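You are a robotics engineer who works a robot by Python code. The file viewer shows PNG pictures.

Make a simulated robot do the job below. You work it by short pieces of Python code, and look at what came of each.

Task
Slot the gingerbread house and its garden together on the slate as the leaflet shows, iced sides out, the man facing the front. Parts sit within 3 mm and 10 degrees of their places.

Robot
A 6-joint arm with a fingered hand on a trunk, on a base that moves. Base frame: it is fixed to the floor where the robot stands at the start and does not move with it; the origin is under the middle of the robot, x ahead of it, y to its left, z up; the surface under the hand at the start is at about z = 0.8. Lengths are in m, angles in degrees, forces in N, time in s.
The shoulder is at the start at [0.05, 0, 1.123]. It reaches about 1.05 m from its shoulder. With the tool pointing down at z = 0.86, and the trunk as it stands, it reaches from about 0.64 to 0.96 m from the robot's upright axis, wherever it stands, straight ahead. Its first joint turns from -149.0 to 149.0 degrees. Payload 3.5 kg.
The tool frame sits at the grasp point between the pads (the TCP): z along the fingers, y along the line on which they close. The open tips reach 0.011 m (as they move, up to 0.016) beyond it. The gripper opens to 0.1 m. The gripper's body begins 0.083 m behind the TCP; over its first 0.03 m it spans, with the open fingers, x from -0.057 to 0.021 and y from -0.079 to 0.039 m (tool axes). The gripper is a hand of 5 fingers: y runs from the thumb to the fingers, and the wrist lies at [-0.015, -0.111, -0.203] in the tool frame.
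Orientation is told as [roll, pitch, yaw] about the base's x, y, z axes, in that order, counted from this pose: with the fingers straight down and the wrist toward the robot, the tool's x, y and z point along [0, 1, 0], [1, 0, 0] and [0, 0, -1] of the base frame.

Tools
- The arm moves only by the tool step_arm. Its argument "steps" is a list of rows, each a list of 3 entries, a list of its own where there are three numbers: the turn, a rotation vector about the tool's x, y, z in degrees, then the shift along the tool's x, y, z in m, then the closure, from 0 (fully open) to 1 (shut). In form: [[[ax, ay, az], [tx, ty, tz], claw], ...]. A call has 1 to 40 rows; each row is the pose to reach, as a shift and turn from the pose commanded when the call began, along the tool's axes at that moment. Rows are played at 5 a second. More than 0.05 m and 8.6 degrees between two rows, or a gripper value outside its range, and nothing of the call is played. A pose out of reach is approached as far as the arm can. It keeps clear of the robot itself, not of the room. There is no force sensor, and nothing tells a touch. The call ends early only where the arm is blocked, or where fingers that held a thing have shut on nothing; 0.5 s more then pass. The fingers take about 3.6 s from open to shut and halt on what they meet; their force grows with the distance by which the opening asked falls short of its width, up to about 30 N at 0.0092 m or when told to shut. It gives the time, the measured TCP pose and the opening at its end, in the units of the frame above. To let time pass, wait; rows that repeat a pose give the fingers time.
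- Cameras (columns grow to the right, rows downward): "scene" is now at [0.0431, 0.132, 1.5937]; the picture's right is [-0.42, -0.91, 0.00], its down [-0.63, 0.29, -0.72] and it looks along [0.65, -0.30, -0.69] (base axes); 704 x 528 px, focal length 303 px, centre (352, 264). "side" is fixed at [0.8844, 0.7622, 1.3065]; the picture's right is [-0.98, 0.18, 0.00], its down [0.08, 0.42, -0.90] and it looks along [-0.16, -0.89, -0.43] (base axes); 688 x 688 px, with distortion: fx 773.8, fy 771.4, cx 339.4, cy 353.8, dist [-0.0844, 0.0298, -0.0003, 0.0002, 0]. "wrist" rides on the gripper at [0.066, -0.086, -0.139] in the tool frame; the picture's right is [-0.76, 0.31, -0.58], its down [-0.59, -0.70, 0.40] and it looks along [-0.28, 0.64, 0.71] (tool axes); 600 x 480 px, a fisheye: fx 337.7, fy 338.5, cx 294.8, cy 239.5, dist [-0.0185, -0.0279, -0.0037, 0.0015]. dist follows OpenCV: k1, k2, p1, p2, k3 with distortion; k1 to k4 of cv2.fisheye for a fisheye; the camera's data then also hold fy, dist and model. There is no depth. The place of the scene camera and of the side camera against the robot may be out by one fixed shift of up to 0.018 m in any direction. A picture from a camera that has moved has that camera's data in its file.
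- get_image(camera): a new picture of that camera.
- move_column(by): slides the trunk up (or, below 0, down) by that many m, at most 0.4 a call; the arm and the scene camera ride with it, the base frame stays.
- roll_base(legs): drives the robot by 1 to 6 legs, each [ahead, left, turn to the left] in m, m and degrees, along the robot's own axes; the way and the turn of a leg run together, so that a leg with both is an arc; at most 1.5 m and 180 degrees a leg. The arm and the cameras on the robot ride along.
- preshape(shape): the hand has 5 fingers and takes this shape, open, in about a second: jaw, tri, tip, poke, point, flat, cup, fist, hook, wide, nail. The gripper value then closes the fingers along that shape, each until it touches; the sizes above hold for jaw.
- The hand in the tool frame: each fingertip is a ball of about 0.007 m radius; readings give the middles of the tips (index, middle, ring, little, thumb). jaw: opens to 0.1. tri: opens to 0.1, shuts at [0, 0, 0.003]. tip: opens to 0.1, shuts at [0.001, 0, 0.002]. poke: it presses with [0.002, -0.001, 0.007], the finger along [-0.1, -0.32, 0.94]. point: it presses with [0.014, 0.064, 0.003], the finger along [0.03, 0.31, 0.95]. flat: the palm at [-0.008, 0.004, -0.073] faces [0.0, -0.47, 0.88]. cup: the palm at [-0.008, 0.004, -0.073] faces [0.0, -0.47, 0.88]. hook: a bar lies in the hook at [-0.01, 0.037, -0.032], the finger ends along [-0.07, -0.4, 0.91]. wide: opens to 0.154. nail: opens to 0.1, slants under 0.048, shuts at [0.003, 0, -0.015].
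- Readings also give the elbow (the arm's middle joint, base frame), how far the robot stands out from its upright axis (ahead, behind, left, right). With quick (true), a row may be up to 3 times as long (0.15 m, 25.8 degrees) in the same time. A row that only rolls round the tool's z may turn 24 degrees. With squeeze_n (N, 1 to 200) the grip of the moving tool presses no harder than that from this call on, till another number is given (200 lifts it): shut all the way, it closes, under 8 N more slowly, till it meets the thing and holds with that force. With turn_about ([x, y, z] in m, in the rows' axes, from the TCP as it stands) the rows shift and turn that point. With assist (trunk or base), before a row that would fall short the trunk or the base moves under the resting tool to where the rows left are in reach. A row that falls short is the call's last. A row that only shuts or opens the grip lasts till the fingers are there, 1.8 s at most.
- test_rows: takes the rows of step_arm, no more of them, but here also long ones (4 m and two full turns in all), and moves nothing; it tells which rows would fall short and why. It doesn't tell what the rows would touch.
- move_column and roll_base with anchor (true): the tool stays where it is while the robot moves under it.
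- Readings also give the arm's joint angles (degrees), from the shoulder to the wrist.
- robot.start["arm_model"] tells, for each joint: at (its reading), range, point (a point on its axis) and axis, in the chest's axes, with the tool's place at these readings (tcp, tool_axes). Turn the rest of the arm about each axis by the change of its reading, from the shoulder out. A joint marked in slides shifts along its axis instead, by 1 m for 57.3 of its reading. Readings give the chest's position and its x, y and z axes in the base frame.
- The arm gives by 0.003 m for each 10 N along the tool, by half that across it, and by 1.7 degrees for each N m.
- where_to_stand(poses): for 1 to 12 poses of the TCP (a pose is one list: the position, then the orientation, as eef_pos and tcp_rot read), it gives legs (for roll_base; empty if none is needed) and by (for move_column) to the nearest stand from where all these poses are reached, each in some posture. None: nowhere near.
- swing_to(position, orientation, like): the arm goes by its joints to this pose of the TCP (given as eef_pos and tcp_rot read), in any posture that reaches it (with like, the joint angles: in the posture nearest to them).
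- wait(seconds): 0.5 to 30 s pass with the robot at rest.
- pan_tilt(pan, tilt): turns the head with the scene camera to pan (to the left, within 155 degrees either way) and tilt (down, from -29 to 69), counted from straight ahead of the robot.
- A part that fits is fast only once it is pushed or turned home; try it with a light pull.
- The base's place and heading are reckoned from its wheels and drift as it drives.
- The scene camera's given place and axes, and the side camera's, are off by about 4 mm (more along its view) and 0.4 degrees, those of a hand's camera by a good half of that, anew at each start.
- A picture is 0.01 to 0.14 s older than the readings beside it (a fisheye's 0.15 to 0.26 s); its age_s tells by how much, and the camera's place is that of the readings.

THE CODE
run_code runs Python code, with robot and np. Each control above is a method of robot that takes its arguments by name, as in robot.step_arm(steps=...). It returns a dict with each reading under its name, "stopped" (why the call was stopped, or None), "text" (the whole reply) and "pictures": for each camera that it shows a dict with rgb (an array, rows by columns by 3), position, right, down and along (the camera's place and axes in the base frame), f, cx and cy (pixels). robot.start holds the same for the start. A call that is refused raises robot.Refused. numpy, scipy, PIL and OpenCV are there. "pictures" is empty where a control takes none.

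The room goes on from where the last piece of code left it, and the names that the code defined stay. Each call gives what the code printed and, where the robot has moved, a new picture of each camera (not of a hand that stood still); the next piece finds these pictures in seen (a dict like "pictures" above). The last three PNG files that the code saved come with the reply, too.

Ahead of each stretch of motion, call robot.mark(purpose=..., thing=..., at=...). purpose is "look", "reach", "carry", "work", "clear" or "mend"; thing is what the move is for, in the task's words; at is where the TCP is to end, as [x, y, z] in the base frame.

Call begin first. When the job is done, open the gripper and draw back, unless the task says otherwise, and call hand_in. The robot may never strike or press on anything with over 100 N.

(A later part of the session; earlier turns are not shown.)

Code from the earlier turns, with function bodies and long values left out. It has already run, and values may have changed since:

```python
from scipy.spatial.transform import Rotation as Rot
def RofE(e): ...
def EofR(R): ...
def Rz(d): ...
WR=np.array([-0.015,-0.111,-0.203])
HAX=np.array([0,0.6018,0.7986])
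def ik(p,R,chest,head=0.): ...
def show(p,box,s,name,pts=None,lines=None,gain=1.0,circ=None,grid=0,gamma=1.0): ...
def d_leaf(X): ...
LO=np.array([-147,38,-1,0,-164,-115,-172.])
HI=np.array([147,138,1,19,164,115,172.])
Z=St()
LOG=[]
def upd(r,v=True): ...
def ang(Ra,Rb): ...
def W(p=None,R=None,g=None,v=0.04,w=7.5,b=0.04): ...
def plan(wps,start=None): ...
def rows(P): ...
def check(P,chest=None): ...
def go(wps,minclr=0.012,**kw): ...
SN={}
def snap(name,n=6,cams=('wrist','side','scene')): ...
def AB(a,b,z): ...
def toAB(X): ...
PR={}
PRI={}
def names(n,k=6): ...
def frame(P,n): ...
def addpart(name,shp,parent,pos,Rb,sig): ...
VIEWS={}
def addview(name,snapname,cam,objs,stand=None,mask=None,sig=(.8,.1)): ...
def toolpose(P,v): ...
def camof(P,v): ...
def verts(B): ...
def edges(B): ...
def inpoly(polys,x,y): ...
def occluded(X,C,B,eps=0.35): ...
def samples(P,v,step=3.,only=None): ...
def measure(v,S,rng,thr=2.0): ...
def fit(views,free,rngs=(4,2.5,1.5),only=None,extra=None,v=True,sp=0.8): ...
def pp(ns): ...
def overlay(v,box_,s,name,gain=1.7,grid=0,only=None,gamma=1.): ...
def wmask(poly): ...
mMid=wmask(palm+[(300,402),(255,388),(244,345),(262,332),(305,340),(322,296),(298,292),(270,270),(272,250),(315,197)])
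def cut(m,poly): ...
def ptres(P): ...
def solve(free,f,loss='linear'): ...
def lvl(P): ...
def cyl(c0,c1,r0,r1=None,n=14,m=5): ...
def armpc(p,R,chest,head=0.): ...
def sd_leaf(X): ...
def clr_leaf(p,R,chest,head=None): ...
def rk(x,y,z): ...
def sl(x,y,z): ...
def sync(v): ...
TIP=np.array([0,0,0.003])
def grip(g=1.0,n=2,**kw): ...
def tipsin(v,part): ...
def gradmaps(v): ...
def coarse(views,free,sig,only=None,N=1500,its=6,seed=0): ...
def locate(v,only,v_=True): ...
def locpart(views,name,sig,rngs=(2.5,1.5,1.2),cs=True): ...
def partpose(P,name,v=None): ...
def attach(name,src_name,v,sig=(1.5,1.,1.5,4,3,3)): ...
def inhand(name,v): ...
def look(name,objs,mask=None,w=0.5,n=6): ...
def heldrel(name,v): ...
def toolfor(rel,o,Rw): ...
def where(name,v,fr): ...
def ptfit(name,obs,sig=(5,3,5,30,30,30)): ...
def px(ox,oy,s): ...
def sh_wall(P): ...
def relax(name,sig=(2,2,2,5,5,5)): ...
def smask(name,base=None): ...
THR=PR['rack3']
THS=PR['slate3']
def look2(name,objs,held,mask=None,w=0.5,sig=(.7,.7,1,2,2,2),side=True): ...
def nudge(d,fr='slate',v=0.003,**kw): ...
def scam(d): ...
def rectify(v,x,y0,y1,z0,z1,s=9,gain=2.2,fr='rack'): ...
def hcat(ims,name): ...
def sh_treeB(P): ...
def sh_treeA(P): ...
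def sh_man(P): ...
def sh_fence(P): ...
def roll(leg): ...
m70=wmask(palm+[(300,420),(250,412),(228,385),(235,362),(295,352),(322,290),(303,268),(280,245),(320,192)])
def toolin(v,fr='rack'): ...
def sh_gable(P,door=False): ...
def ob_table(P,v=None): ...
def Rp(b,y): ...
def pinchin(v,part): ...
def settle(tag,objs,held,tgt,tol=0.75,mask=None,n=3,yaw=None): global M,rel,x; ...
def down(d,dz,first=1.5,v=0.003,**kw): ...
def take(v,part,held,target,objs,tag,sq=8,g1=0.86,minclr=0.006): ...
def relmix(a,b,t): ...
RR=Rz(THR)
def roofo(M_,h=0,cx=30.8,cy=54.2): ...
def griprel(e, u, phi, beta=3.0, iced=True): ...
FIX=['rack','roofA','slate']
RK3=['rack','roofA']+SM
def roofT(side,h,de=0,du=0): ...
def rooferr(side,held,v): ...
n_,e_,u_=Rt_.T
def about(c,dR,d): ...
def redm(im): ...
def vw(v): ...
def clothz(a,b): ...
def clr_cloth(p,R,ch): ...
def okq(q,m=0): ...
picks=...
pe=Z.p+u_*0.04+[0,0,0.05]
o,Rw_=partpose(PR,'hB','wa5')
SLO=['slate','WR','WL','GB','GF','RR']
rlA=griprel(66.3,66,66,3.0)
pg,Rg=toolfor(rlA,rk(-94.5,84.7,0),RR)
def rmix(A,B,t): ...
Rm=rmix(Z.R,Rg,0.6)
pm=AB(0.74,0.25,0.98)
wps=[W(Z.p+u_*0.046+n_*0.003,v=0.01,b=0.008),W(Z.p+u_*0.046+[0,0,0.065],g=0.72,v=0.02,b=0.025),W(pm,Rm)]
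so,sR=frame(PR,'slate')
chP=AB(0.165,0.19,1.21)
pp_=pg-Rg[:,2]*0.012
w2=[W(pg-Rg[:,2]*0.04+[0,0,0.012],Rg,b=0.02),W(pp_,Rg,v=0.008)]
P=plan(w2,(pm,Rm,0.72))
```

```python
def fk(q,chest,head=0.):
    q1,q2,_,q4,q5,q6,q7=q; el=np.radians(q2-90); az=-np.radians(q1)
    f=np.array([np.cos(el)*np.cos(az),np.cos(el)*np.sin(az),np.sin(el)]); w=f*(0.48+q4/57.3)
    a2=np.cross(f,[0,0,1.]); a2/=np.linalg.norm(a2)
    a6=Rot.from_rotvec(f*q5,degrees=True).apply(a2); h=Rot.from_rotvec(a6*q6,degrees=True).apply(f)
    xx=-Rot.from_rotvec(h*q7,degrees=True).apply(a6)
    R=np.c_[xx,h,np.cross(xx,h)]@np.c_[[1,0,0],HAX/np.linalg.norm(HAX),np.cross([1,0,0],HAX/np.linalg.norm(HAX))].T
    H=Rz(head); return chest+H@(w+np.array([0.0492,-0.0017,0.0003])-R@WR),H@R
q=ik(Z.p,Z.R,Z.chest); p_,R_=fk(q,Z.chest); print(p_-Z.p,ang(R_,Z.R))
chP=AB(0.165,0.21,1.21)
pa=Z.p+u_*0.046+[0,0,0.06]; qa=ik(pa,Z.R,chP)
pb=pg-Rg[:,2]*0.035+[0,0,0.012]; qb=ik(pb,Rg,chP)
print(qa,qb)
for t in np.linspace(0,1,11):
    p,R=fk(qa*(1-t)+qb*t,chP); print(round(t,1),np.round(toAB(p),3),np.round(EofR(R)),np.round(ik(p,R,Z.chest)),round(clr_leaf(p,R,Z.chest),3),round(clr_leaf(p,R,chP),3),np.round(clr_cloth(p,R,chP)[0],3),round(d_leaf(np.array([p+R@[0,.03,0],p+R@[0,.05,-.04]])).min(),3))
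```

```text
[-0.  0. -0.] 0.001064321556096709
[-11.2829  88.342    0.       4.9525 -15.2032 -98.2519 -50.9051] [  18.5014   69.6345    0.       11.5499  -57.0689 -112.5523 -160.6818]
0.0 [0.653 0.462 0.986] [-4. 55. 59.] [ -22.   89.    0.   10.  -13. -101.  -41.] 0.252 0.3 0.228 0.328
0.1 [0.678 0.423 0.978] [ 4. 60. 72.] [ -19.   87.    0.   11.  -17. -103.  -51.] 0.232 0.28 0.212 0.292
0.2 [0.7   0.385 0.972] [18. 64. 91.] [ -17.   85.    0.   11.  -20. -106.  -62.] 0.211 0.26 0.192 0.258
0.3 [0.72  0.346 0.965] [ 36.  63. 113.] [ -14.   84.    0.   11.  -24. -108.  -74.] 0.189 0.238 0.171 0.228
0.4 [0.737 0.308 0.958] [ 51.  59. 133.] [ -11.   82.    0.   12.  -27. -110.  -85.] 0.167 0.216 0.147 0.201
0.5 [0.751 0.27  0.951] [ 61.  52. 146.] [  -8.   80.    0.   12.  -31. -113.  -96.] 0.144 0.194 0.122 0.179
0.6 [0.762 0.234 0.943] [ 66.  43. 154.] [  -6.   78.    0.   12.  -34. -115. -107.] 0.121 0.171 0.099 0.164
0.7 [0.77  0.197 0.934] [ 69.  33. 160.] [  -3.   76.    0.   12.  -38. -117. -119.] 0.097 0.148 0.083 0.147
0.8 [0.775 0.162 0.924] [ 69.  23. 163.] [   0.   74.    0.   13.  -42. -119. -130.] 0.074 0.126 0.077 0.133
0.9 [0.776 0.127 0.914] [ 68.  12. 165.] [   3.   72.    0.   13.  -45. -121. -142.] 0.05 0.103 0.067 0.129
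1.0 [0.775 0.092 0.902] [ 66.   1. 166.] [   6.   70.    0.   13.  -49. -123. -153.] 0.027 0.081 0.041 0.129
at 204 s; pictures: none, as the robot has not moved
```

```python
wps=[W(Z.p+u_*0.046+n_*0.003,v=0.01,b=0.008),W(pa,g=0.72,v=0.02,b=0.025),W(*fk(qa*.8+qb*.2,chP)),W(*fk(qa*.6+qb*.4,chP))]
robot.mark(purpose='clear',thing='roof plate',at=wps[-1]['p'].tolist())
go(wps)
ALL=RK3+SLO
look('a7',ALL,mask=m70)
d=(chP-Z.chest)[:2]; print(d)
robot.mark(purpose='reach',thing='second roof plate',at=pg.tolist())
r=robot.roll_base(legs=[[float(d[0]),float(d[1]),0]],anchor=True); upd(r); print(r['robot x, y, heading'],toAB(Z.chest)); print(r['text'][:300])
```

```text
rows 15 ok True qmin [ -21.8   80.6    0.     9.5  -27.2 -110.5  -84.8] qmax [-11.1  87.7   0.   11.7 -13.  -92.9 -39.6] leaf clr 0.167 at 14
t 206.3 stopped None pos [0.7905, 0.1126, 0.9801] [1.6, 58.3, 67.2] gap 0.0293 q [-20.1, 87.5, 0.0, 10.6, -14.9, -102.8, -47.5] chest [0.1788, -0.0159, 1.2107] err mm [ -7.2 144.8  22. ] deg [  5.04 -24.73 -22.05]
gap 0.0293 [[0.0076, 0.0211, 0.0039], [-0.0087, 0.0209, 0.0038], [0.0004, -0.0219, 0.0028]]
coarse 0.76 -> 0.76 [-0.6  0.5 -0.3]
wa7 rack 316/372 0.23|roofA 39/47 0.20|slate 538/571 0.14
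va7_0=-0.30(0.27)  va7_1=0.38(0.22)  va7_2=0.03(0.29)  va7_3=0.08(0.06)  va7_4=-0.02(0.08)  va7_5=0.05(0.02)
[0.0594 0.1365]
t 207.6 stopped None pos [0.7918, 0.1113, 0.9794] [1.6, 58.3, 67.2] gap 0.0293 q [-20.0, 87.5, 0.0, 10.6, -15.0, -102.7, -47.6] chest [0.1804, -0.0145, 1.2102] err mm [ -5.9 143.5  21.3] deg [  5.04 -24.73 -22.05]
[0.1755, -0.016, -0.1] [0.1696 0.0631 1.2102]
clock: 207.6
eef_pos: [0.7918, 0.1113, 0.9794]
tcp_rot: [1.6, 58.3, 67.2]
finger_gap: 0.0293
shape: tri
fingertips: [[0.0076, 0.0211, 0.0039], [-0.0087, 0.0209, 0.0038], [-0.023, -0.0168, -0.0411], [-0.0332, -0.0165, -0.0492], [0.0004, -0.0219, 0.0028]]
joint angles: [-20.0, 87.5, 0.0, 10.6, -15.0,
at 208 s; pictures: scene, wrist, side
```

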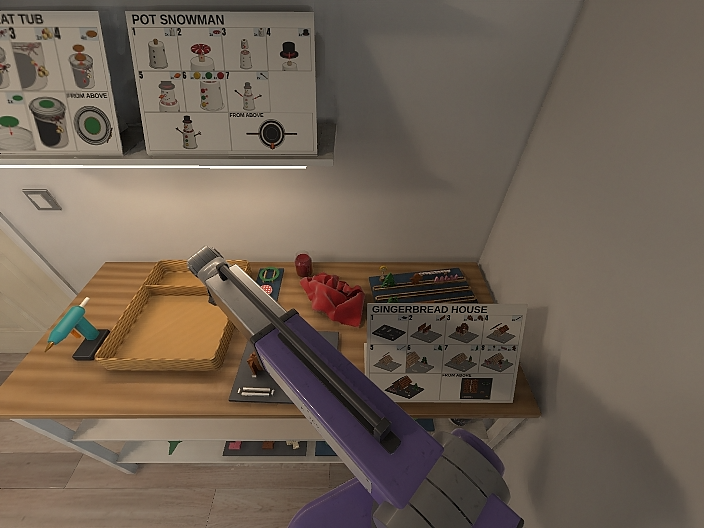

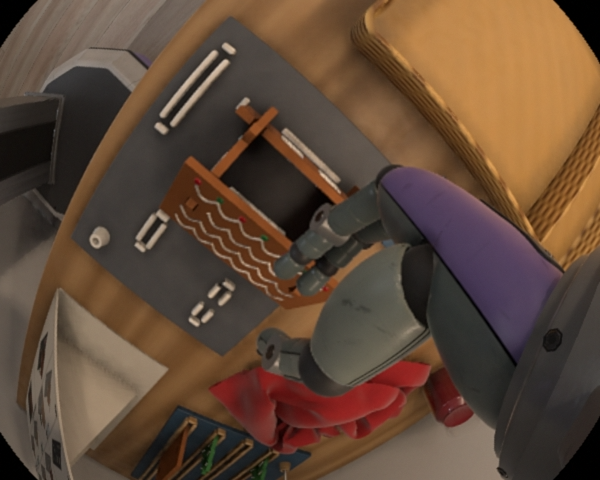

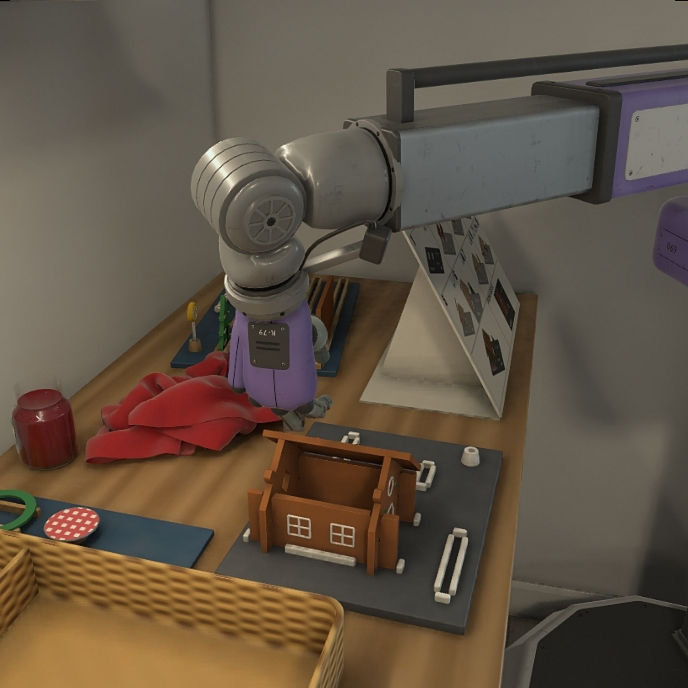

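```python
print(r['stopped']); print(r['text'])
print(LOG[-3][2])
```

```text
None
clock: 207.6
eef_pos: [0.7918, 0.1113, 0.9794]
tcp_rot: [1.6, 58.3, 67.2]
finger_gap: 0.0293
shape: tri
fingertips: [[0.0076, 0.0211, 0.0039], [-0.0087, 0.0209, 0.0038], [-0.023, -0.0168, -0.0411], [-0.0332, -0.0165, -0.0492], [0.0004, -0.0219, 0.0028]]
joint angles: [-20.0, 87.5, 0.0, 10.6, -15.0, -102.7, -47.6]
elbow: [0.7585, 0.1741, 1.1886]
trunk travel left (down, up): [-0.705, 0.005]
robot x, y, heading: [0.1755, -0.016, -0.1]
stands out: [0.728, 0.334, 0.31, 0.31]
chest position: [0.1804, -0.0145, 1.2102]
chest axes: [[1.0, -0.0041, -0.0008], [0.0041, 1.0, -0.0011], [0.0008, 0.0011, 1.0]]
head pan, tilt: [-24.9, 44.0]
cut short: leg 1
{'stopped': None, 'text': "clock: 206.3\neef_pos: [0.7905, 0.1126, 0.9801]\ntcp_rot: [1.6, 58.3, 67.2]\nfinger_gap: 0.0293\nshape: tri\nfingertips: [[0.0076, 0.0211, 0.0039], [-0.0087, 0.0209, 0.0038], [-0.023, -0.0168, -0.0411], [-0.0332, -0.0165, -0.0492], [0.0004, -0.0219, 0.0028]]\njoint angles: [-20.1, 87.5, 0.0, 10.6, -14.9, -102.8, -47.5]\nelbow: [0.7582, 0.1736, 1.1851]\nout of reach, approached as far as the arm can: row 10 (row 10: the arm would meet the robot's body; short by 0.029 m and 6.0 degrees)\njoints allow a turn about the tool's z of: [120.0, 0.0]\ntrunk travel left (down, up): [-0.705, 0.005]\nrobot x, y, heading: [0.178, -0.0174, -0.0]\nstands out: [0.728, 0.334, 0.31, 0.31]\nchest position: [0.1788, -0.0159, 1.2107]\nchest axes: [[1.0, -0.0041, -0.0008], [0.0041, 1.0, -0.0012], [0.0008, 0.0012, 1.0]]\nhead pan, tilt: [-24.9, 44.0]", 'clock': 206.3, 'eef_pos': [0.7905, 0.1126, 0.9801], 'tcp_rot': [1.6, 58.3, 67.2], 'finger_gap': 0.0293, 'shape': 'tri', 'fingertips': [[0.0076, 0.0211, 0.0039], [-0.0087, 0.0209, 0.0038], [-0.023, -0.0168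, -0.0411], [-0.0332, -0.0165, -0.0492], [0.0004, -0.0219, 0.0028]], 'joint angles': [-20.1, 87.5, 0.0, 10.6, -14.9, -102.8, -47.5], 'elbow': [0.7582, 0.1736, 1.1851], 'out of reach, approached as far as the arm can': "row 10 (row 10: the arm would meet the robot's body; short by 0.029 m and 6.0 degrees)", "joints allow a turn about the tool's z of": [120.0, 0.0], 'trunk travel left (down, up)': [-0.705, 0.005], 'robot x, y, heading': [0.178, -0.0174, -0.0], 'stands out': [0.728, 0.334, 0.31, 0.31], 'chest position': [0.1788, -0.0159, 1.2107], 'chest axes': [[1.0, -0.0041, -0.0008], [0.0041, 1.0, -0.0012], [0.0008, 0.0012, 1.0]], 'head pan, tilt': [-24.9, 44.0]}
at 208 s; pictures: none, as the robot has not moved
```

```python
Z.p=np.array(r['eef_pos']); Z.R=RofE(r['tcp_rot'])
def go(wps,minclr=0.012,test=True,**kw):
    P=plan(wps); ok,c=check(P)
    assert ok and c>minclr,'plan not ok'
    while P:
        A,P=P[:40],P[40:]
        if test and len(A)>8:
            n=0
            while n<len(A) and ang(Z.R,A[n][1])<168: n+=1
            t=robot.test_rows(steps=rows(A[:n]))['text']
            assert 'would fall short: row' not in t, t[:300]
        r=robot.step_arm(steps=rows(A),**kw); Z.p,Z.R,Z.g=A[-1]; upd(r)
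        if r['stopped'] or 'out of reach' in r['text']:
            print(r['text']); Z.p=np.array(r['eef_pos']); Z.R=RofE(r['tcp_rot']); raise RuntimeError('stopped')
    return r
q0=ik(Z.p,Z.R,Z.chest); print(q0)
def testq(Q):
    t=robot.test_rows(steps=rows([(*fk(q,Z.chest),Z.g) for q in Q]))['text']; return t.split('\n')[0]
import re
LIM={}
for q7 in range(20,-171,-10):
    q=q0.copy(); Q=[]
    q[5]=-80; Q.append(q.copy())
    for t in (0.33,0.67,1): q[6]=q0[6]+(q7-q0[6])*t; Q.append(q.copy())
    g6=list(np.arange(-82,-115,-1.))
    for q6 in g6: q[5]=q6; Q.append(q.copy())
    t=testq(Q); m=re.search(r'\(row (\d+): ([^;]*)',t)
    print(q7,(g6[int(m.group(1))-5],m.group(2)) if m else t[:60]); LIM[q7]=g6[int(m.group(1))-5] if m else -116
```

```text
[ -19.7505   87.3935    0.       10.6114  -14.9877 -102.6647  -47.5784]
20 every row is in reach
10 every row is in reach
0 every row is in reach
-10 every row is in reach
-20 every row is in reach
-30 every row is in reach
-40 every row is in reach
-50 (np.float64(-101.0), "the arm would meet the robot's body")
-60 (np.float64(-95.0), "the arm would meet the robot's body")
-70 (np.float64(-92.0), "the arm would meet the robot's body")
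-80 (np.float64(-90.0), "the arm would meet the robot's body")
-90 (np.float64(-91.0), "the arm would meet the robot's body")
-100 (np.float64(-98.0), "the arm would meet the robot's body")
-110 every row is in reach
-120 every row is in reach
-130 every row is in reach
-140 every row is in reach
-150 every row is in reach
-160 every row is in reach
-170 every row is in reach
at 208 s; pictures: scene, wrist, side
```

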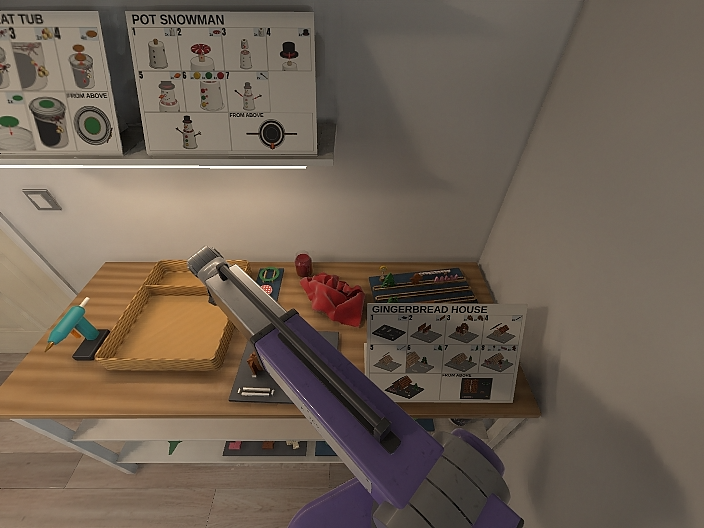

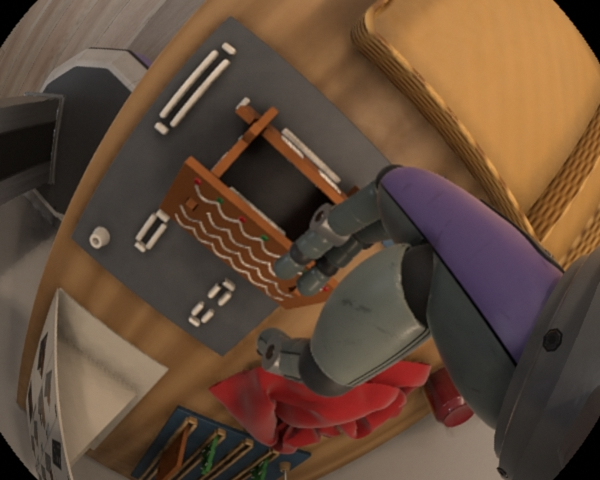

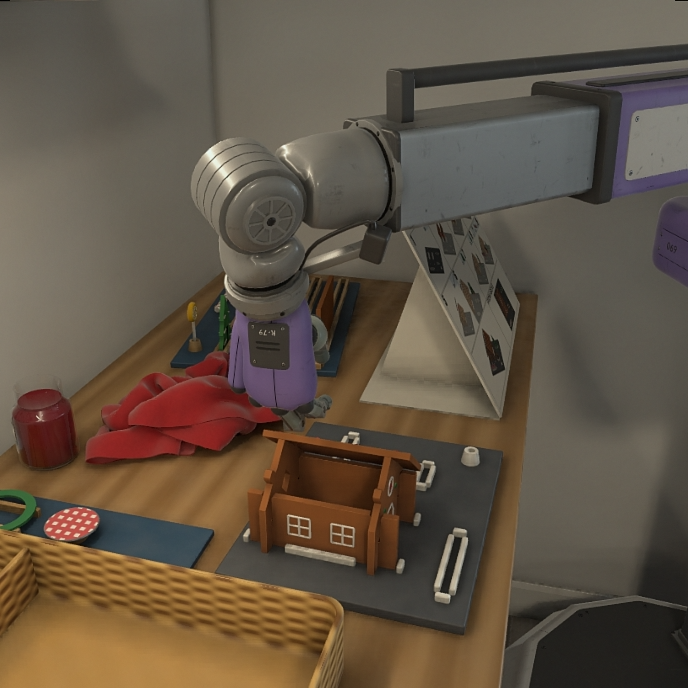

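```python
def selfm(q): return q[5]-np.interp(q[6],[-112,-108,-100,-90,-80,-70,-60,-50,-47.5,-42],[-120,-104,-97,-90,-89,-91,-94,-100,-103,-120])
def check(P,chest=None):
    ch=Z.chest if chest is None else chest
    Q=np.array([ik(p,R,ch,Z.head) for p,R,g in P]); c=[clr_leaf(p,R,ch) for p,R,g in P]; sm=min(selfm(q) for q in Q)
    ok=bool((Q>=LO).all() and (Q<=HI).all() and sm>-3)
    print('rows',len(P),'ok',ok,'qmin',np.round(Q.min(0),1),'qmax',np.round(Q.max(0),1),'leaf clr',round(min(c),3),'at',int(np.argmin(c)),'self',round(sm,1))
    return ok,min(c)
def J(q1,q2,q4,q5,q6,q7,ch=None): return fk(np.array([q1,q2,0,q4,q5,q6,q7],float),Z.chest if ch is None else ch,Z.head)
wps=[W(*J(-16,86,10,-18,-88,-58)),W(*J(-10,84,10,-25,-84,-88)),W(*J(-3,80,11,-35,-100,-120))]
P=plan(wps); check(P)
for p,R,g in P: print(np.round(toAB(p),3),np.round(EofR(R)),np.round(ik(p,R,Z.chest)),round(clr_leaf(p,R,Z.chest),3),np.round(clr_cloth(p,R,Z.chest)[0],3))
print(robot.test_rows(steps=rows(P))['text'][:100])
pm,Rm=P[-1][:2]; print(ik(pm,Rm,chP))
w2=[W(pb,Rg,b=0.02),W(pp_,Rg,v=0.008)]
P=plan(w2,(pm,Rm,0.72)); check(P,chP)
ro,rR=frame(PR,'rack')
for p,R,g in P: print(np.round(toAB(p),3),np.round(EofR(R)),np.round(ik(p,R,chP)),round(clr_leaf(p,R,chP),3),np.round(clr_cloth(p,R,chP)[0],3),np.round(rR.T@(p*1000-ro)),np.round(rR.T@((p+R@[-.057,0,-.05])*1000-ro)))
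```

```text
rows 13 ok True qmin [ -19.5   80.     0.    10.1  -35.  -101.3 -120. ] qmax [ -3.   87.3   0.   11.  -15.4 -85.7 -48.6] leaf clr 0.107 at 12 self 0.3
[0.677 0.434 0.977] [ 0. 58. 67.] [ -19.   87.    0.   11.  -15. -101.  -49.] 0.234 0.215
[0.697 0.428 0.97 ] [-4. 56. 66.] [-18.  87.   0.  10. -17. -97. -52.] 0.227 0.209
[0.729 0.417 0.959] [-10.  54.  67.] [-16.  86.   0.  10. -18. -91. -57.] 0.214 0.199
[0.757 0.398 0.953] [-10.  56.  74.] [-14.  86.   0.  10. -20. -88. -66.] 0.199 0.189
[0.777 0.378 0.951] [-8. 58. 82.] [-13.  85.   0.  10. -22. -86. -74.] 0.187 0.18
[0.795 0.357 0.95 ] [-3. 60. 93.] [-11.  84.   0.  10. -23. -86. -82.] 0.175 0.169
[0.807 0.334 0.948] [  7.  62. 107.] [ -9.  84.   0.  10. -25. -87. -90.] 0.162 0.154
[0.813 0.309 0.946] [ 19.  61. 121.] [ -8.  83.   0.  10. -26. -89. -97.] 0.149 0.139
[0.814 0.285 0.944] [ 31.  59. 135.] [  -6.   83.    0.   11.  -28.  -93. -103.] 0.138 0.124
[0.816 0.262 0.942] [ 41.  55. 146.] [  -5.   82.    0.   11.  -30.  -96. -110.] 0.126 0.109
[0.817 0.239 0.94 ] [ 49.  51. 154.] [  -4.   81.    0.   11.  -33.  -98. -115.] 0.116 0.097
[0.818 0.225 0.939] [ 52.  48. 159.] [  -3.   80.    0.   11.  -34. -100. -119.] 0.109 0.09
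[0.818 0.221 0.938] [ 53.  47. 160.] [  -3.   80.    0.   11.  -35. -100. -120.] 0.107 0.089
every row is in reach
fingertips at the last pose, as now bent (base frame): [[0.815, -0.146, 0.926]
[   9.5727   79.2155    0.        8.1674  -38.2512  -92.0362 -129.4247]
rows 12 ok True qmin [   9.8   68.     0.     8.3  -57.6 -111.8 -160.4] qmax [  20.3   79.     0.    12.1  -38.5  -92.9 -130.4] leaf clr 0.067 at 11 self 8.2
[0.817 0.217 0.937] [ 54.  45. 161.] [  10.   79.    0.    8.  -39.  -93. -130.] 0.15 0.087 [-37. 303. 129.] [-21. 376. 117.]
[0.812 0.204 0.934] [ 56.  41. 162.] [  11.   78.    0.    9.  -40.  -95. -133.] 0.143 0.084 [-43. 291. 125.] [-28. 364. 111.]
[0.806 0.185 0.928] [ 58.  34. 163.] [  12.   77.    0.    9.  -42.  -99. -138.] 0.132 0.081 [-52. 272. 119.] [-40. 345. 101.]
[0.799 0.164 0.922] [ 60.  27. 164.] [  13.   76.    0.   10.  -44. -103. -143.] 0.121 0.08 [-62. 253. 114.] [-53. 325.  92.]
[0.792 0.143 0.916] [ 62.  19. 165.] [  15.   74.    0.   10.  -47. -106. -148.] 0.109 0.08 [-72. 233. 108.] [-66. 305.  82.]
[0.785 0.123 0.911] [ 64.  12. 166.] [  16.   72.    0.   11.  -51. -109. -153.] 0.098 0.073 [-82. 214. 102.] [-79. 284.  74.]
[0.778 0.102 0.904] [ 65.   5. 166.] [  18.   71.    0.   11.  -55. -111. -158.] 0.086 0.055 [-91. 195.  96.] [-92. 264.  65.]
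[0.776 0.088 0.897] [ 66.   2. 166.] [  19.   69.    0.   12.  -57. -112. -160.] 0.078 0.036 [-95. 182.  88.] [-98. 250.  57.]
[0.777 0.082 0.891] [ 66.   1. 166.] [  19.   69.    0.   12.  -57. -111. -160.] 0.073 0.028 [-96. 175.  82.] [-98. 243.  50.]
[0.778 0.076 0.885] [ 66.   1. 166.] [  20.   68.    0.   12.  -57. -111. -160.] 0.07 0.022 [-96. 169.  77.] [-98. 238.  45.]
[0.779 0.073 0.882] [ 66.   1. 166.] [  20.   68.    0.   12.  -58. -110. -160.] 0.068 0.019 [-95. 166.  73.] [-98. 235.  41.]
[0.779 0.072 0.881] [ 66.   1. 166.] [  20.   68.    0.   12.  -58. -110. -160.] 0.067 0.018 [-95. 165.  72.] [-98. 233.  40.]
at 208 s; pictures: scene, wrist, side
```

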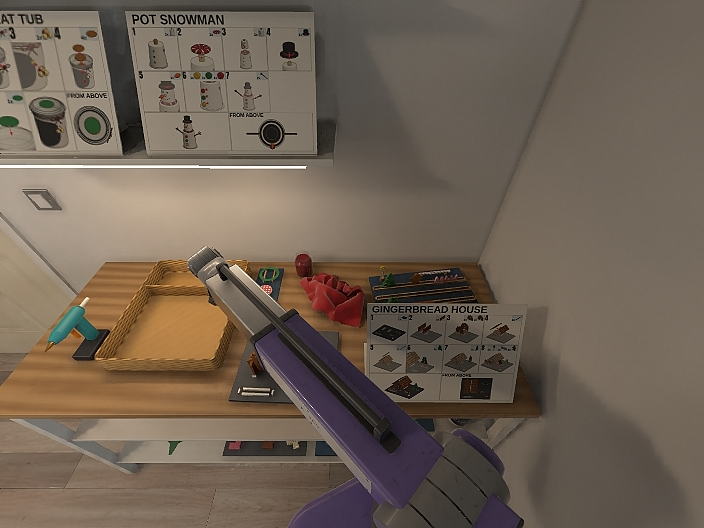

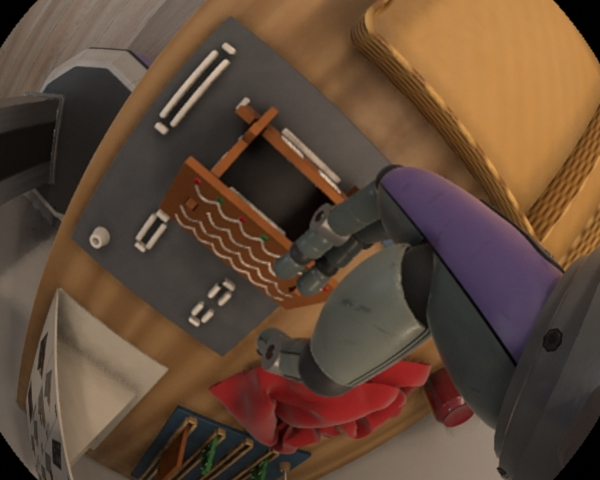

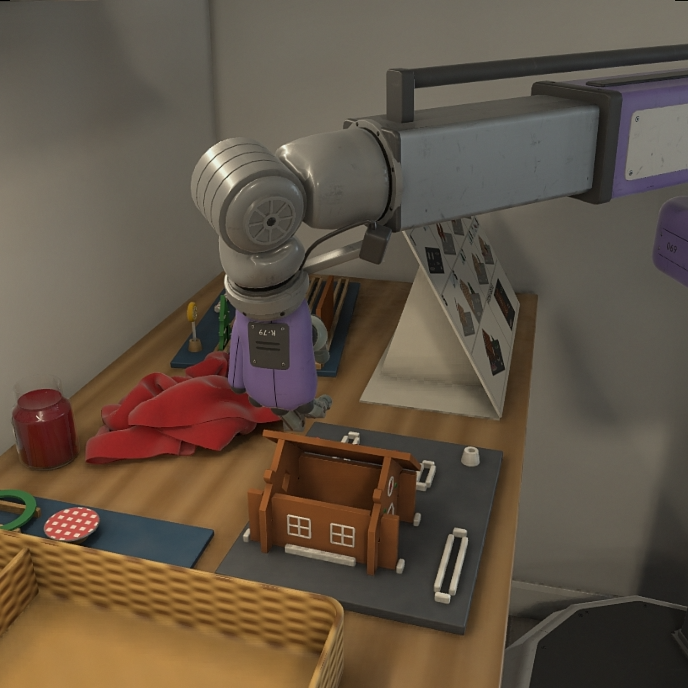

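```python
robot.mark(purpose='reach',thing='second roof plate',at=pg.tolist())
wps=[W(*J(-16,87,10,-18,-88,-58)),W(*J(-10,84.5,10,-25,-84,-88)),W(*J(-3,80,11,-35,-100,-120))]
go(wps)
look('a8',ALL,mask=m70,w=0)
d=Rz(-Z.head)@(chP-Z.chest); print(d)
r=robot.roll_base(legs=[[float(d[0]),float(d[1]),0]],anchor=True); upd(r); print(r['robot x, y, heading'],toAB(Z.chest)); print(r['text'][-120:])
snap('a9')
```

```text
rows 13 ok True qmin [ -19.5   80.     0.    10.1  -35.  -101.4 -120. ] qmax [ -3.   87.4   0.   11.  -15.4 -85.7 -48.6] leaf clr 0.107 at 12 self 0.3
t 210.5 stopped None pos [0.8344, -0.1461, 0.9393] [53.1, 46.7, 159.8] gap 0.0293 q [-3.1, 80.2, 0.0, 10.9, -34.8, -99.9, -120.0] chest [0.1808, -0.0157, 1.2107] err mm [-0.3 -0.6  1. ] deg [ 0.17 -0.18 -0.06]
gap 0.0293 [[0.0076, 0.0211, 0.0039], [-0.0087, 0.0209, 0.0038], [0.0004, -0.0219, 0.0028]]
coarse 0.67 -> 0.75 [ 1.7  1.7 -2.2]
wa8 rack 881/1013 0.24|roofA 112/124 0.32|slate 245/269 0.20
va8_0=1.57(0.17)  va8_1=1.95(0.15)  va8_2=-1.00(0.22)  va8_3=0.13(0.04)  va8_4=-0.28(0.07)  va8_5=-0.02(0.02)
[ 0.0572  0.1364 -0.0007]
t 214.1 stopped None pos [0.8364, -0.1421, 0.9385] [53.0, 46.8, 159.8] gap 0.0293 q [9.6, 79.4, 0.0, 8.2, -38.0, -91.9, -129.5] chest [0.2387, 0.1232, 1.211] err mm [1.7 3.4 0.2] deg [ 0.2  -0.3   0.01]
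[0.2396, 0.1212, -0.4] [0.1643 0.2125 1.211 ]
.211]
chest axes: [[1.0, -0.0039, -0.0008], [0.0039, 1.0, -0.0003], [0.0008, 0.0003, 1.0]]
head pan, tilt: [-24.9, 44.0]
at 214 s; pictures: scene, wrist, side
```

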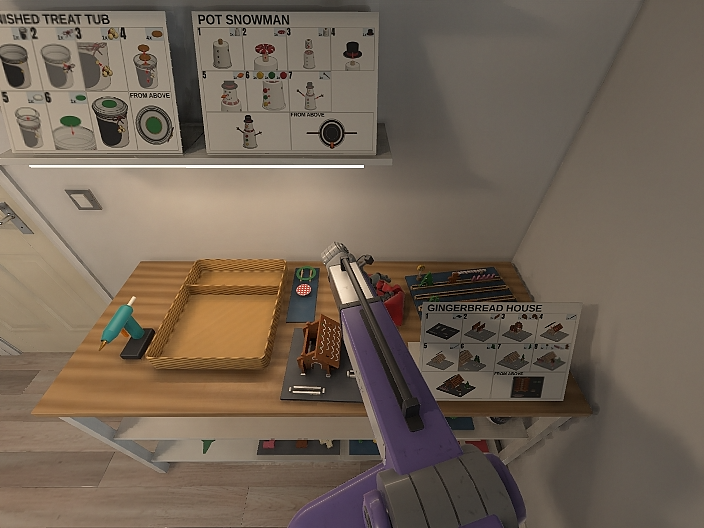

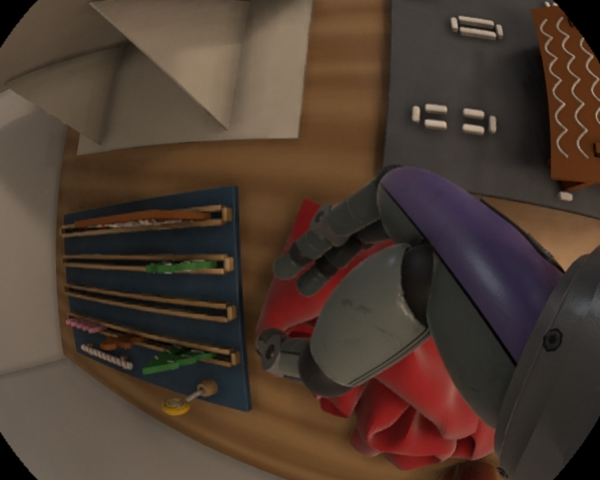

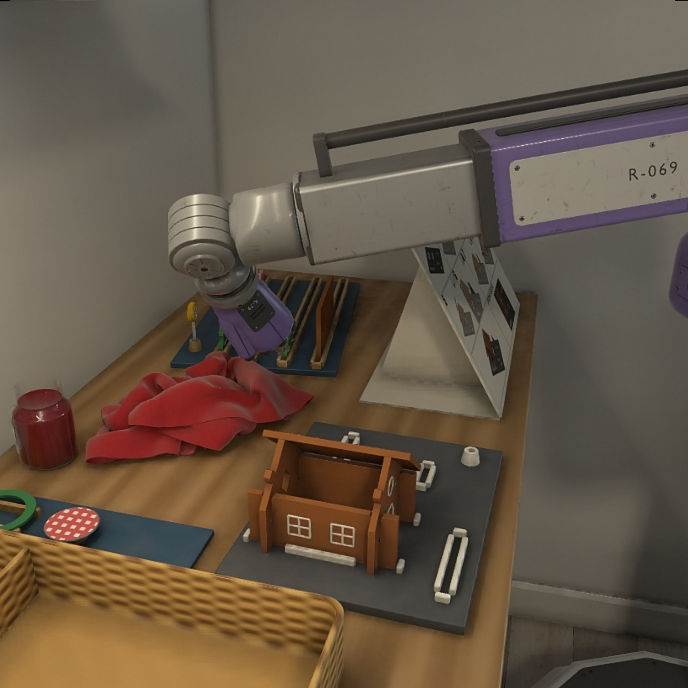

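```python
def locate2(v,only):
    ns=names('v'+VIEWS[v]['snap']+'_')
    for n,s in zip(ns,[5,5,2,.15,.15,.6]): PRI[n]=(0,s)
    coarse([v],ns[:3]+ns[5:],[4,4,2,.4],only); fit([v],ns,rngs=(2,1.5,1.2),only=only); pp(ns)
addview('wa9','a9','wrist',ALL,None,m70); locate2('wa9',FIX)
print(SN['a9']['side']['position'])
overlay('wa9',(0,0,600,480),2,'o1.png',1.7)
```

```text
coarse 0.54 -> 0.75 [-2.9 -2.3 -0.8 -0.1]
wa9 rack 890/1008 0.21|roofA 114/124 0.33|slate 251/268 0.17
va9_0=-2.46(0.16)  va9_1=-2.40(0.14)  va9_2=-0.55(0.20)  va9_3=-0.05(0.04)  va9_4=0.06(0.06)  va9_5=-0.14(0.02)
[0.8844 0.7622 1.3065]
at 214 s; pictures: o1.png
```

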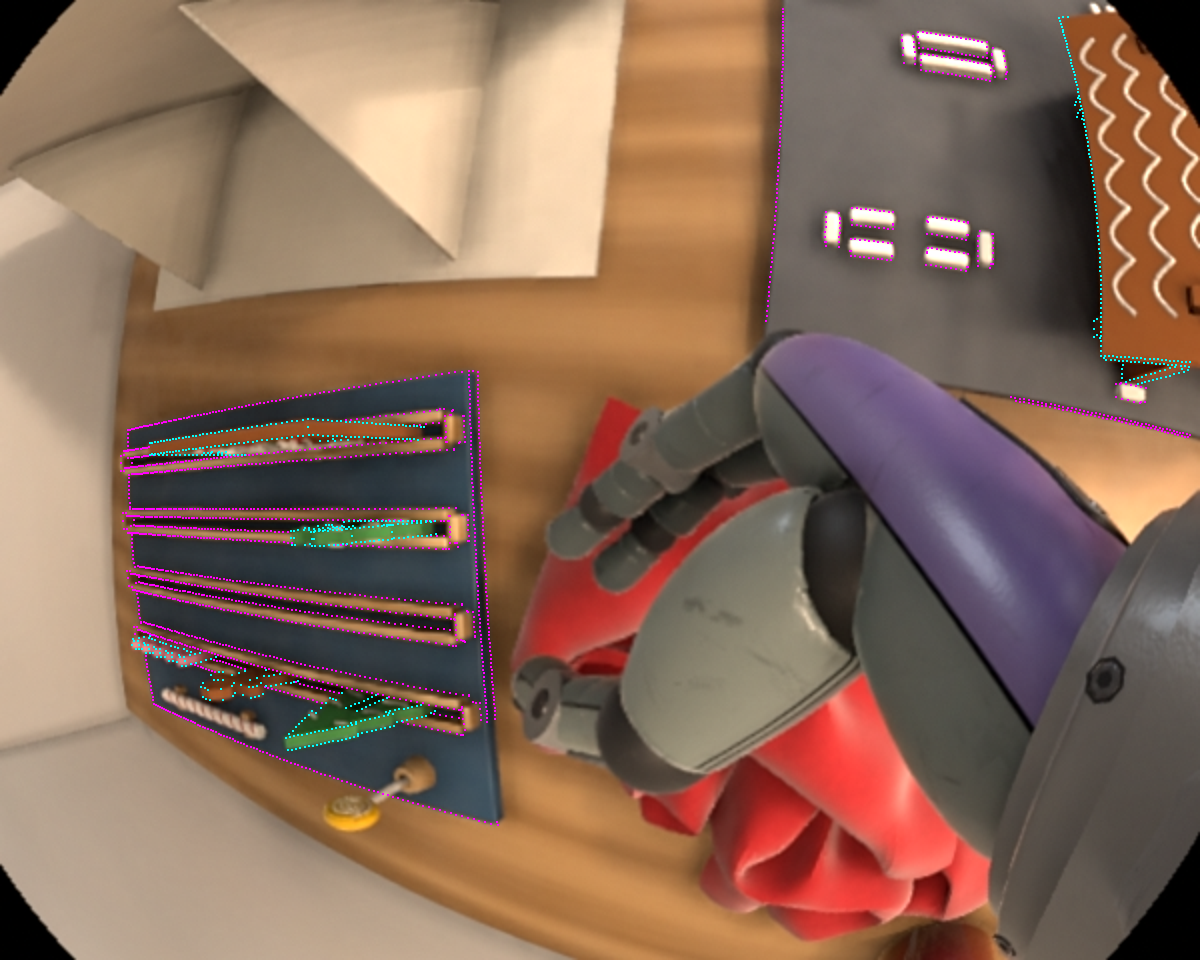

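```python
DRIFT=np.array([-2.2,-2.4,0,0,0,-0.14])
def locate(v,only,v_=True):
    ns=names('v'+VIEWS[v]['snap']+'_')
    for n,m,s in zip(ns,DRIFT,[2]*3+[.15]*3): PRI[n]=(m,s); PR[n]=m
    coarse([v],ns[:3],[2.5]*3,only); fit([v],ns,rngs=(2,1.5,1.2),only=only,v=v_); pp(ns)
sync('wa9')
pp_=pg-Rg[:,2]*0.008
go([W(pb,Rg,b=0.02),W(pp_,Rg,v=0.008)])
look('b1',RK3,mask=m70)
relax('roofA',[1,2,.5,1,3,1]); locpart(['wb1'],'roofA',[.7,.7,0,0,1.5,.5]); tipsin('wb1','roofA'); print(pinchin('wb1','roofA')[0]); toolin('wb1'); inhand('roofA','wb1')
overlay('wb1',(0,0,600,480),2,'o1.png',1.7)
show(SN['b1']['side'],(120,230,380,460),4,'o2.png',gain=1.6)
```

```text
sync [-0.51  0.02  0.19] [ 0.19 -0.21 -0.02]
rows 13 ok True qmin [   9.7   67.9    0.     8.2  -57.8 -111.5 -160.5] qmax [  20.5   79.     0.    12.2  -38.4  -92.5 -130.4] leaf clr 0.066 at 12 self 8.5
t 217.5 stopped None pos [0.7365, -0.2651, 0.8785] [66.0, 1.2, 165.9] gap 0.0293 q [20.5, 68.0, 0.0, 12.2, -57.7, -109.9, -160.5] chest [0.2386, 0.1228, 1.211] err mm [ 1.1  2.4 -0.5] deg [ 0.03  0.01 -0.2 ]
gap 0.0293 [[0.0076, 0.0211, 0.0039], [-0.0087, 0.0209, 0.0038], [0.0004, -0.0219, 0.0028]]
coarse 0.61 -> 0.72 [ 1.6 -0.3  0. ]
wb1 rack 722/771 0.20|roofA 168/182 0.23
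vb1_0=-1.14(0.17)  vb1_1=-2.66(0.11)  vb1_2=0.05(0.22)  vb1_3=0.03(0.04)  vb1_4=-0.03(0.08)  vb1_5=-0.00(0.04)
coarse 0.52 -> 0.53 [-0.1 -0.2  0.1 -0. ]
wb1 roofA 172/183 0.17
roofA_0=-94.71(0.49)  roofA_1=84.83(0.78)  roofA_2=-0.01(0.41)  roofA_3=0.13(0.22)  roofA_4=-0.29(0.32)  roofA_5=-0.13(0.13)
tips in part frame (idx,mid,thumb) [[-21.8, 68.3, 74.8], [-21.7, 75.0, 60.0], [21.0, 74.3, 69.4]]
[-0.8209 72.9626 68.4596]
tip mid in rack [-95.7 157.9  68.7] E [  65.8    1.2 -177.3] tips [[-116.8, 153.0, 74.9], [-116.6, 159.8, 60.0], [-81.2, 208.3, 66.1], [-82.0, 219.8, 60.1], [-73.9, 159.0, 69.6]]
pinch point in part [-0.84 73.24 68.58] normal in tool [  0.3 -87.    3. ] e in tool [-24.   -2.8 -65.8]
at 218 s; pictures: scene, wrist, side, o1.png, o2.png
```

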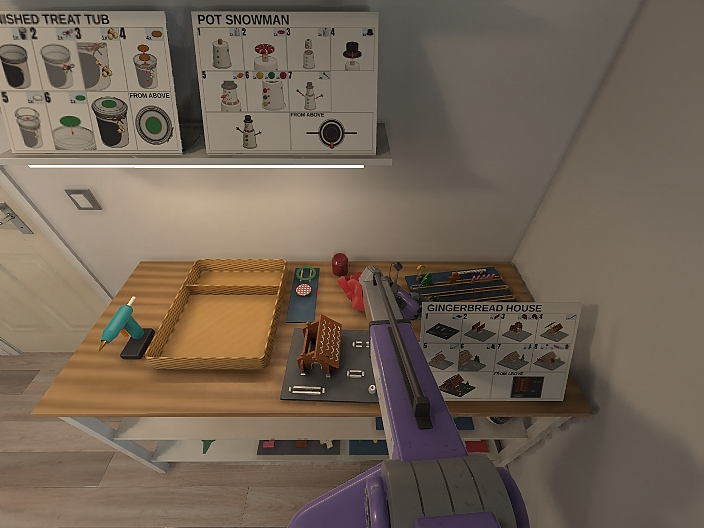

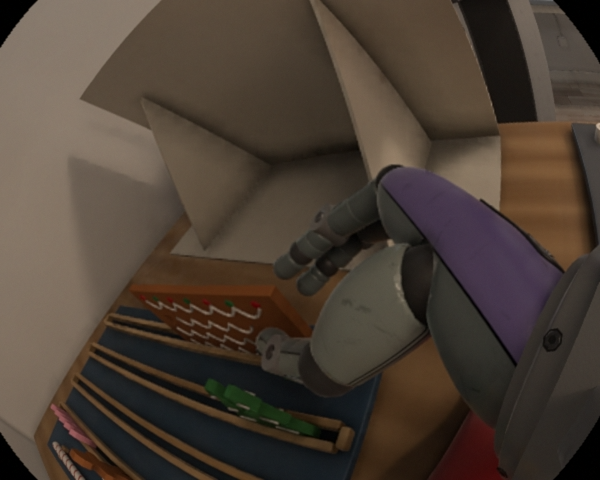

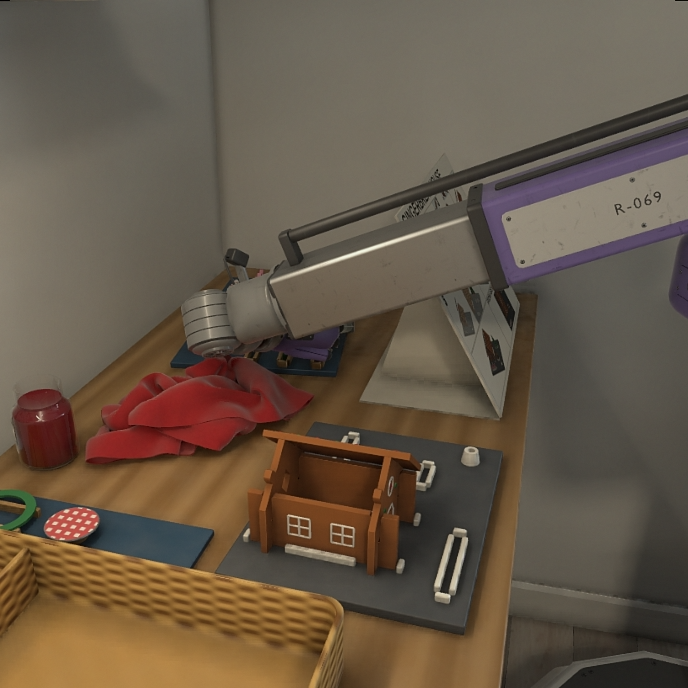

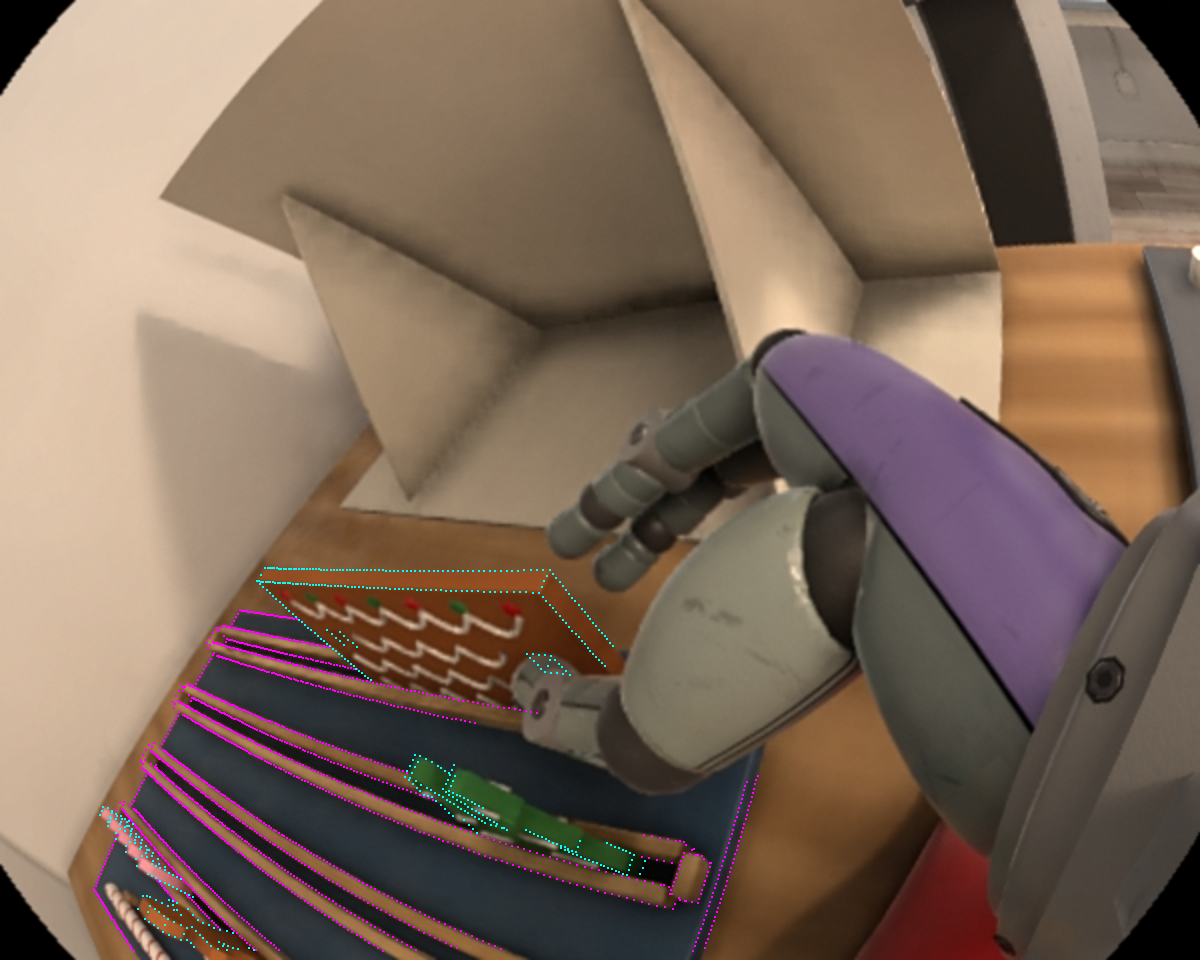

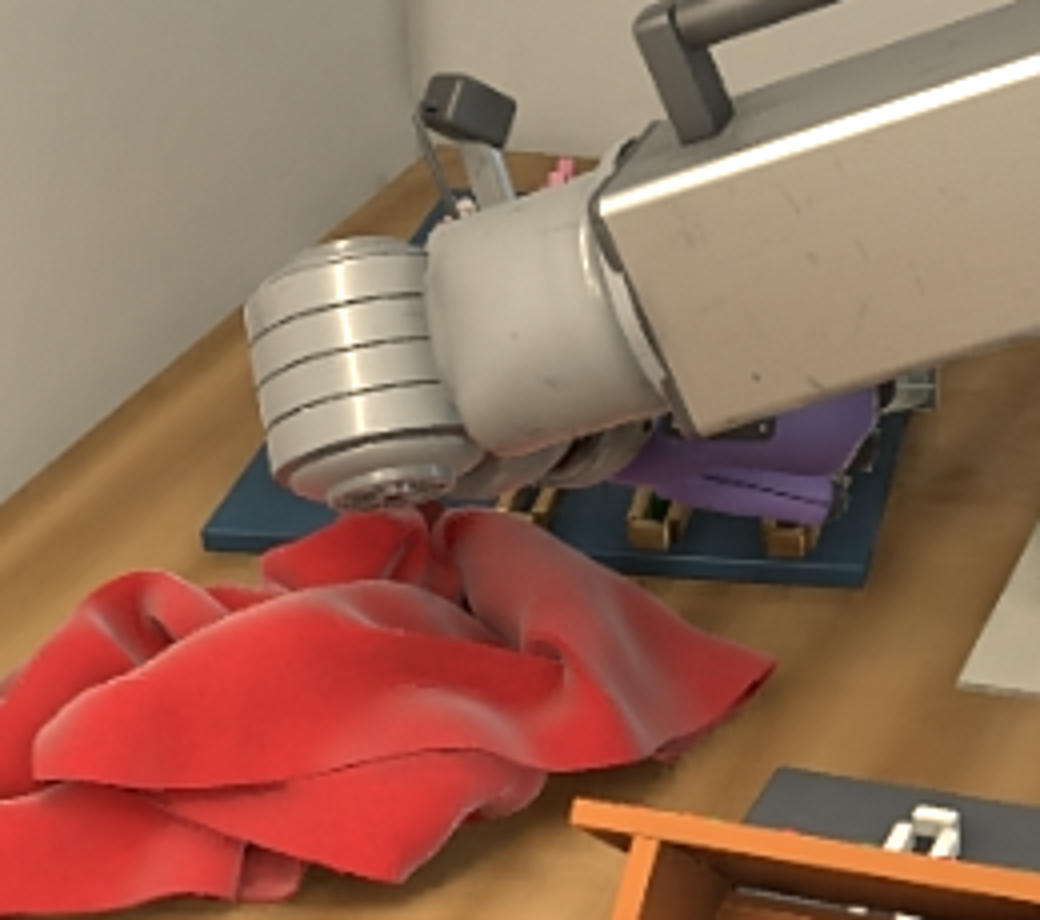

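```python
sync('wb1')
o,Rw_=partpose(PR,'roofA','wb1')
rlA=griprel(65.8,66,69,3.0); pg,Rg=toolfor(rlA,o/1000+Rw_[:,0]*-0.0003,RR)
print(clr_cloth(pg,Rg,Z.chest))
go([W(pg,Rg,g=0.86,v=0.003,w=1.2)])
look('b2',RK3,mask=mMid,w=0.5); tipsin('wb2','roofA'); print(pinchin('wb2','roofA')[0]); inhand('roofA','wb2')
show(SN['b2']['side'],(120,230,380,460),4,'o2.png',gain=1.6)
```

```text
sync [-0.89 -0.15 -0.5 ] [ 0.18 -0.01 -0.02]
(np.float64(0.0024738094305333247), array([0.8575, 0.282 , 0.8794]))
rows 5 ok True qmin [  20.5   66.8    0.    12.2  -60.2 -109.8 -160.3] qmax [  20.8   67.8    0.    12.5  -57.9 -109.7 -158.8] leaf clr 0.063 at 4 self 10.2
t 219.6 stopped None pos [0.7348, -0.2724, 0.8738] [69.0, 0.9, 166.1] gap 0.0147 q [20.8, 66.9, 0.0, 12.5, -60.1, -110.1, -158.9] chest [0.2386, 0.1228, 1.211] err mm [ 1.7  2.4 -1.8] deg [ 0.07  0.16 -0.06]
gap 0.013 [[0.0082, 0.0151, 0.0042], [-0.008, 0.0139, 0.0043], [-0.0008, -0.0157, 0.0027]]
coarse 0.63 -> 0.72 [ 0.7 -1.1 -1.5]
wb2 rack 706/761 0.21|roofA 165/180 0.25
vb2_0=-1.64(0.16)  vb2_1=-3.80(0.11)  vb2_2=-1.58(0.21)  vb2_3=-0.01(0.04)  vb2_4=0.11(0.08)  vb2_5=-0.07(0.04)
tips in part frame (idx,mid,thumb) [[-14.5, 61.5, 72.1], [-13.5, 67.3, 56.9], [16.1, 67.7, 64.4]]
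[ 0.4535 66.0309 64.8433]
pinch point in part [ 0.44 66.31 64.95] normal in tool [  0.6 -87.1   2.9] e in tool [-20.9  -2.9 -68.9]
at 220 s; pictures: scene, wrist, side, o2.png
```

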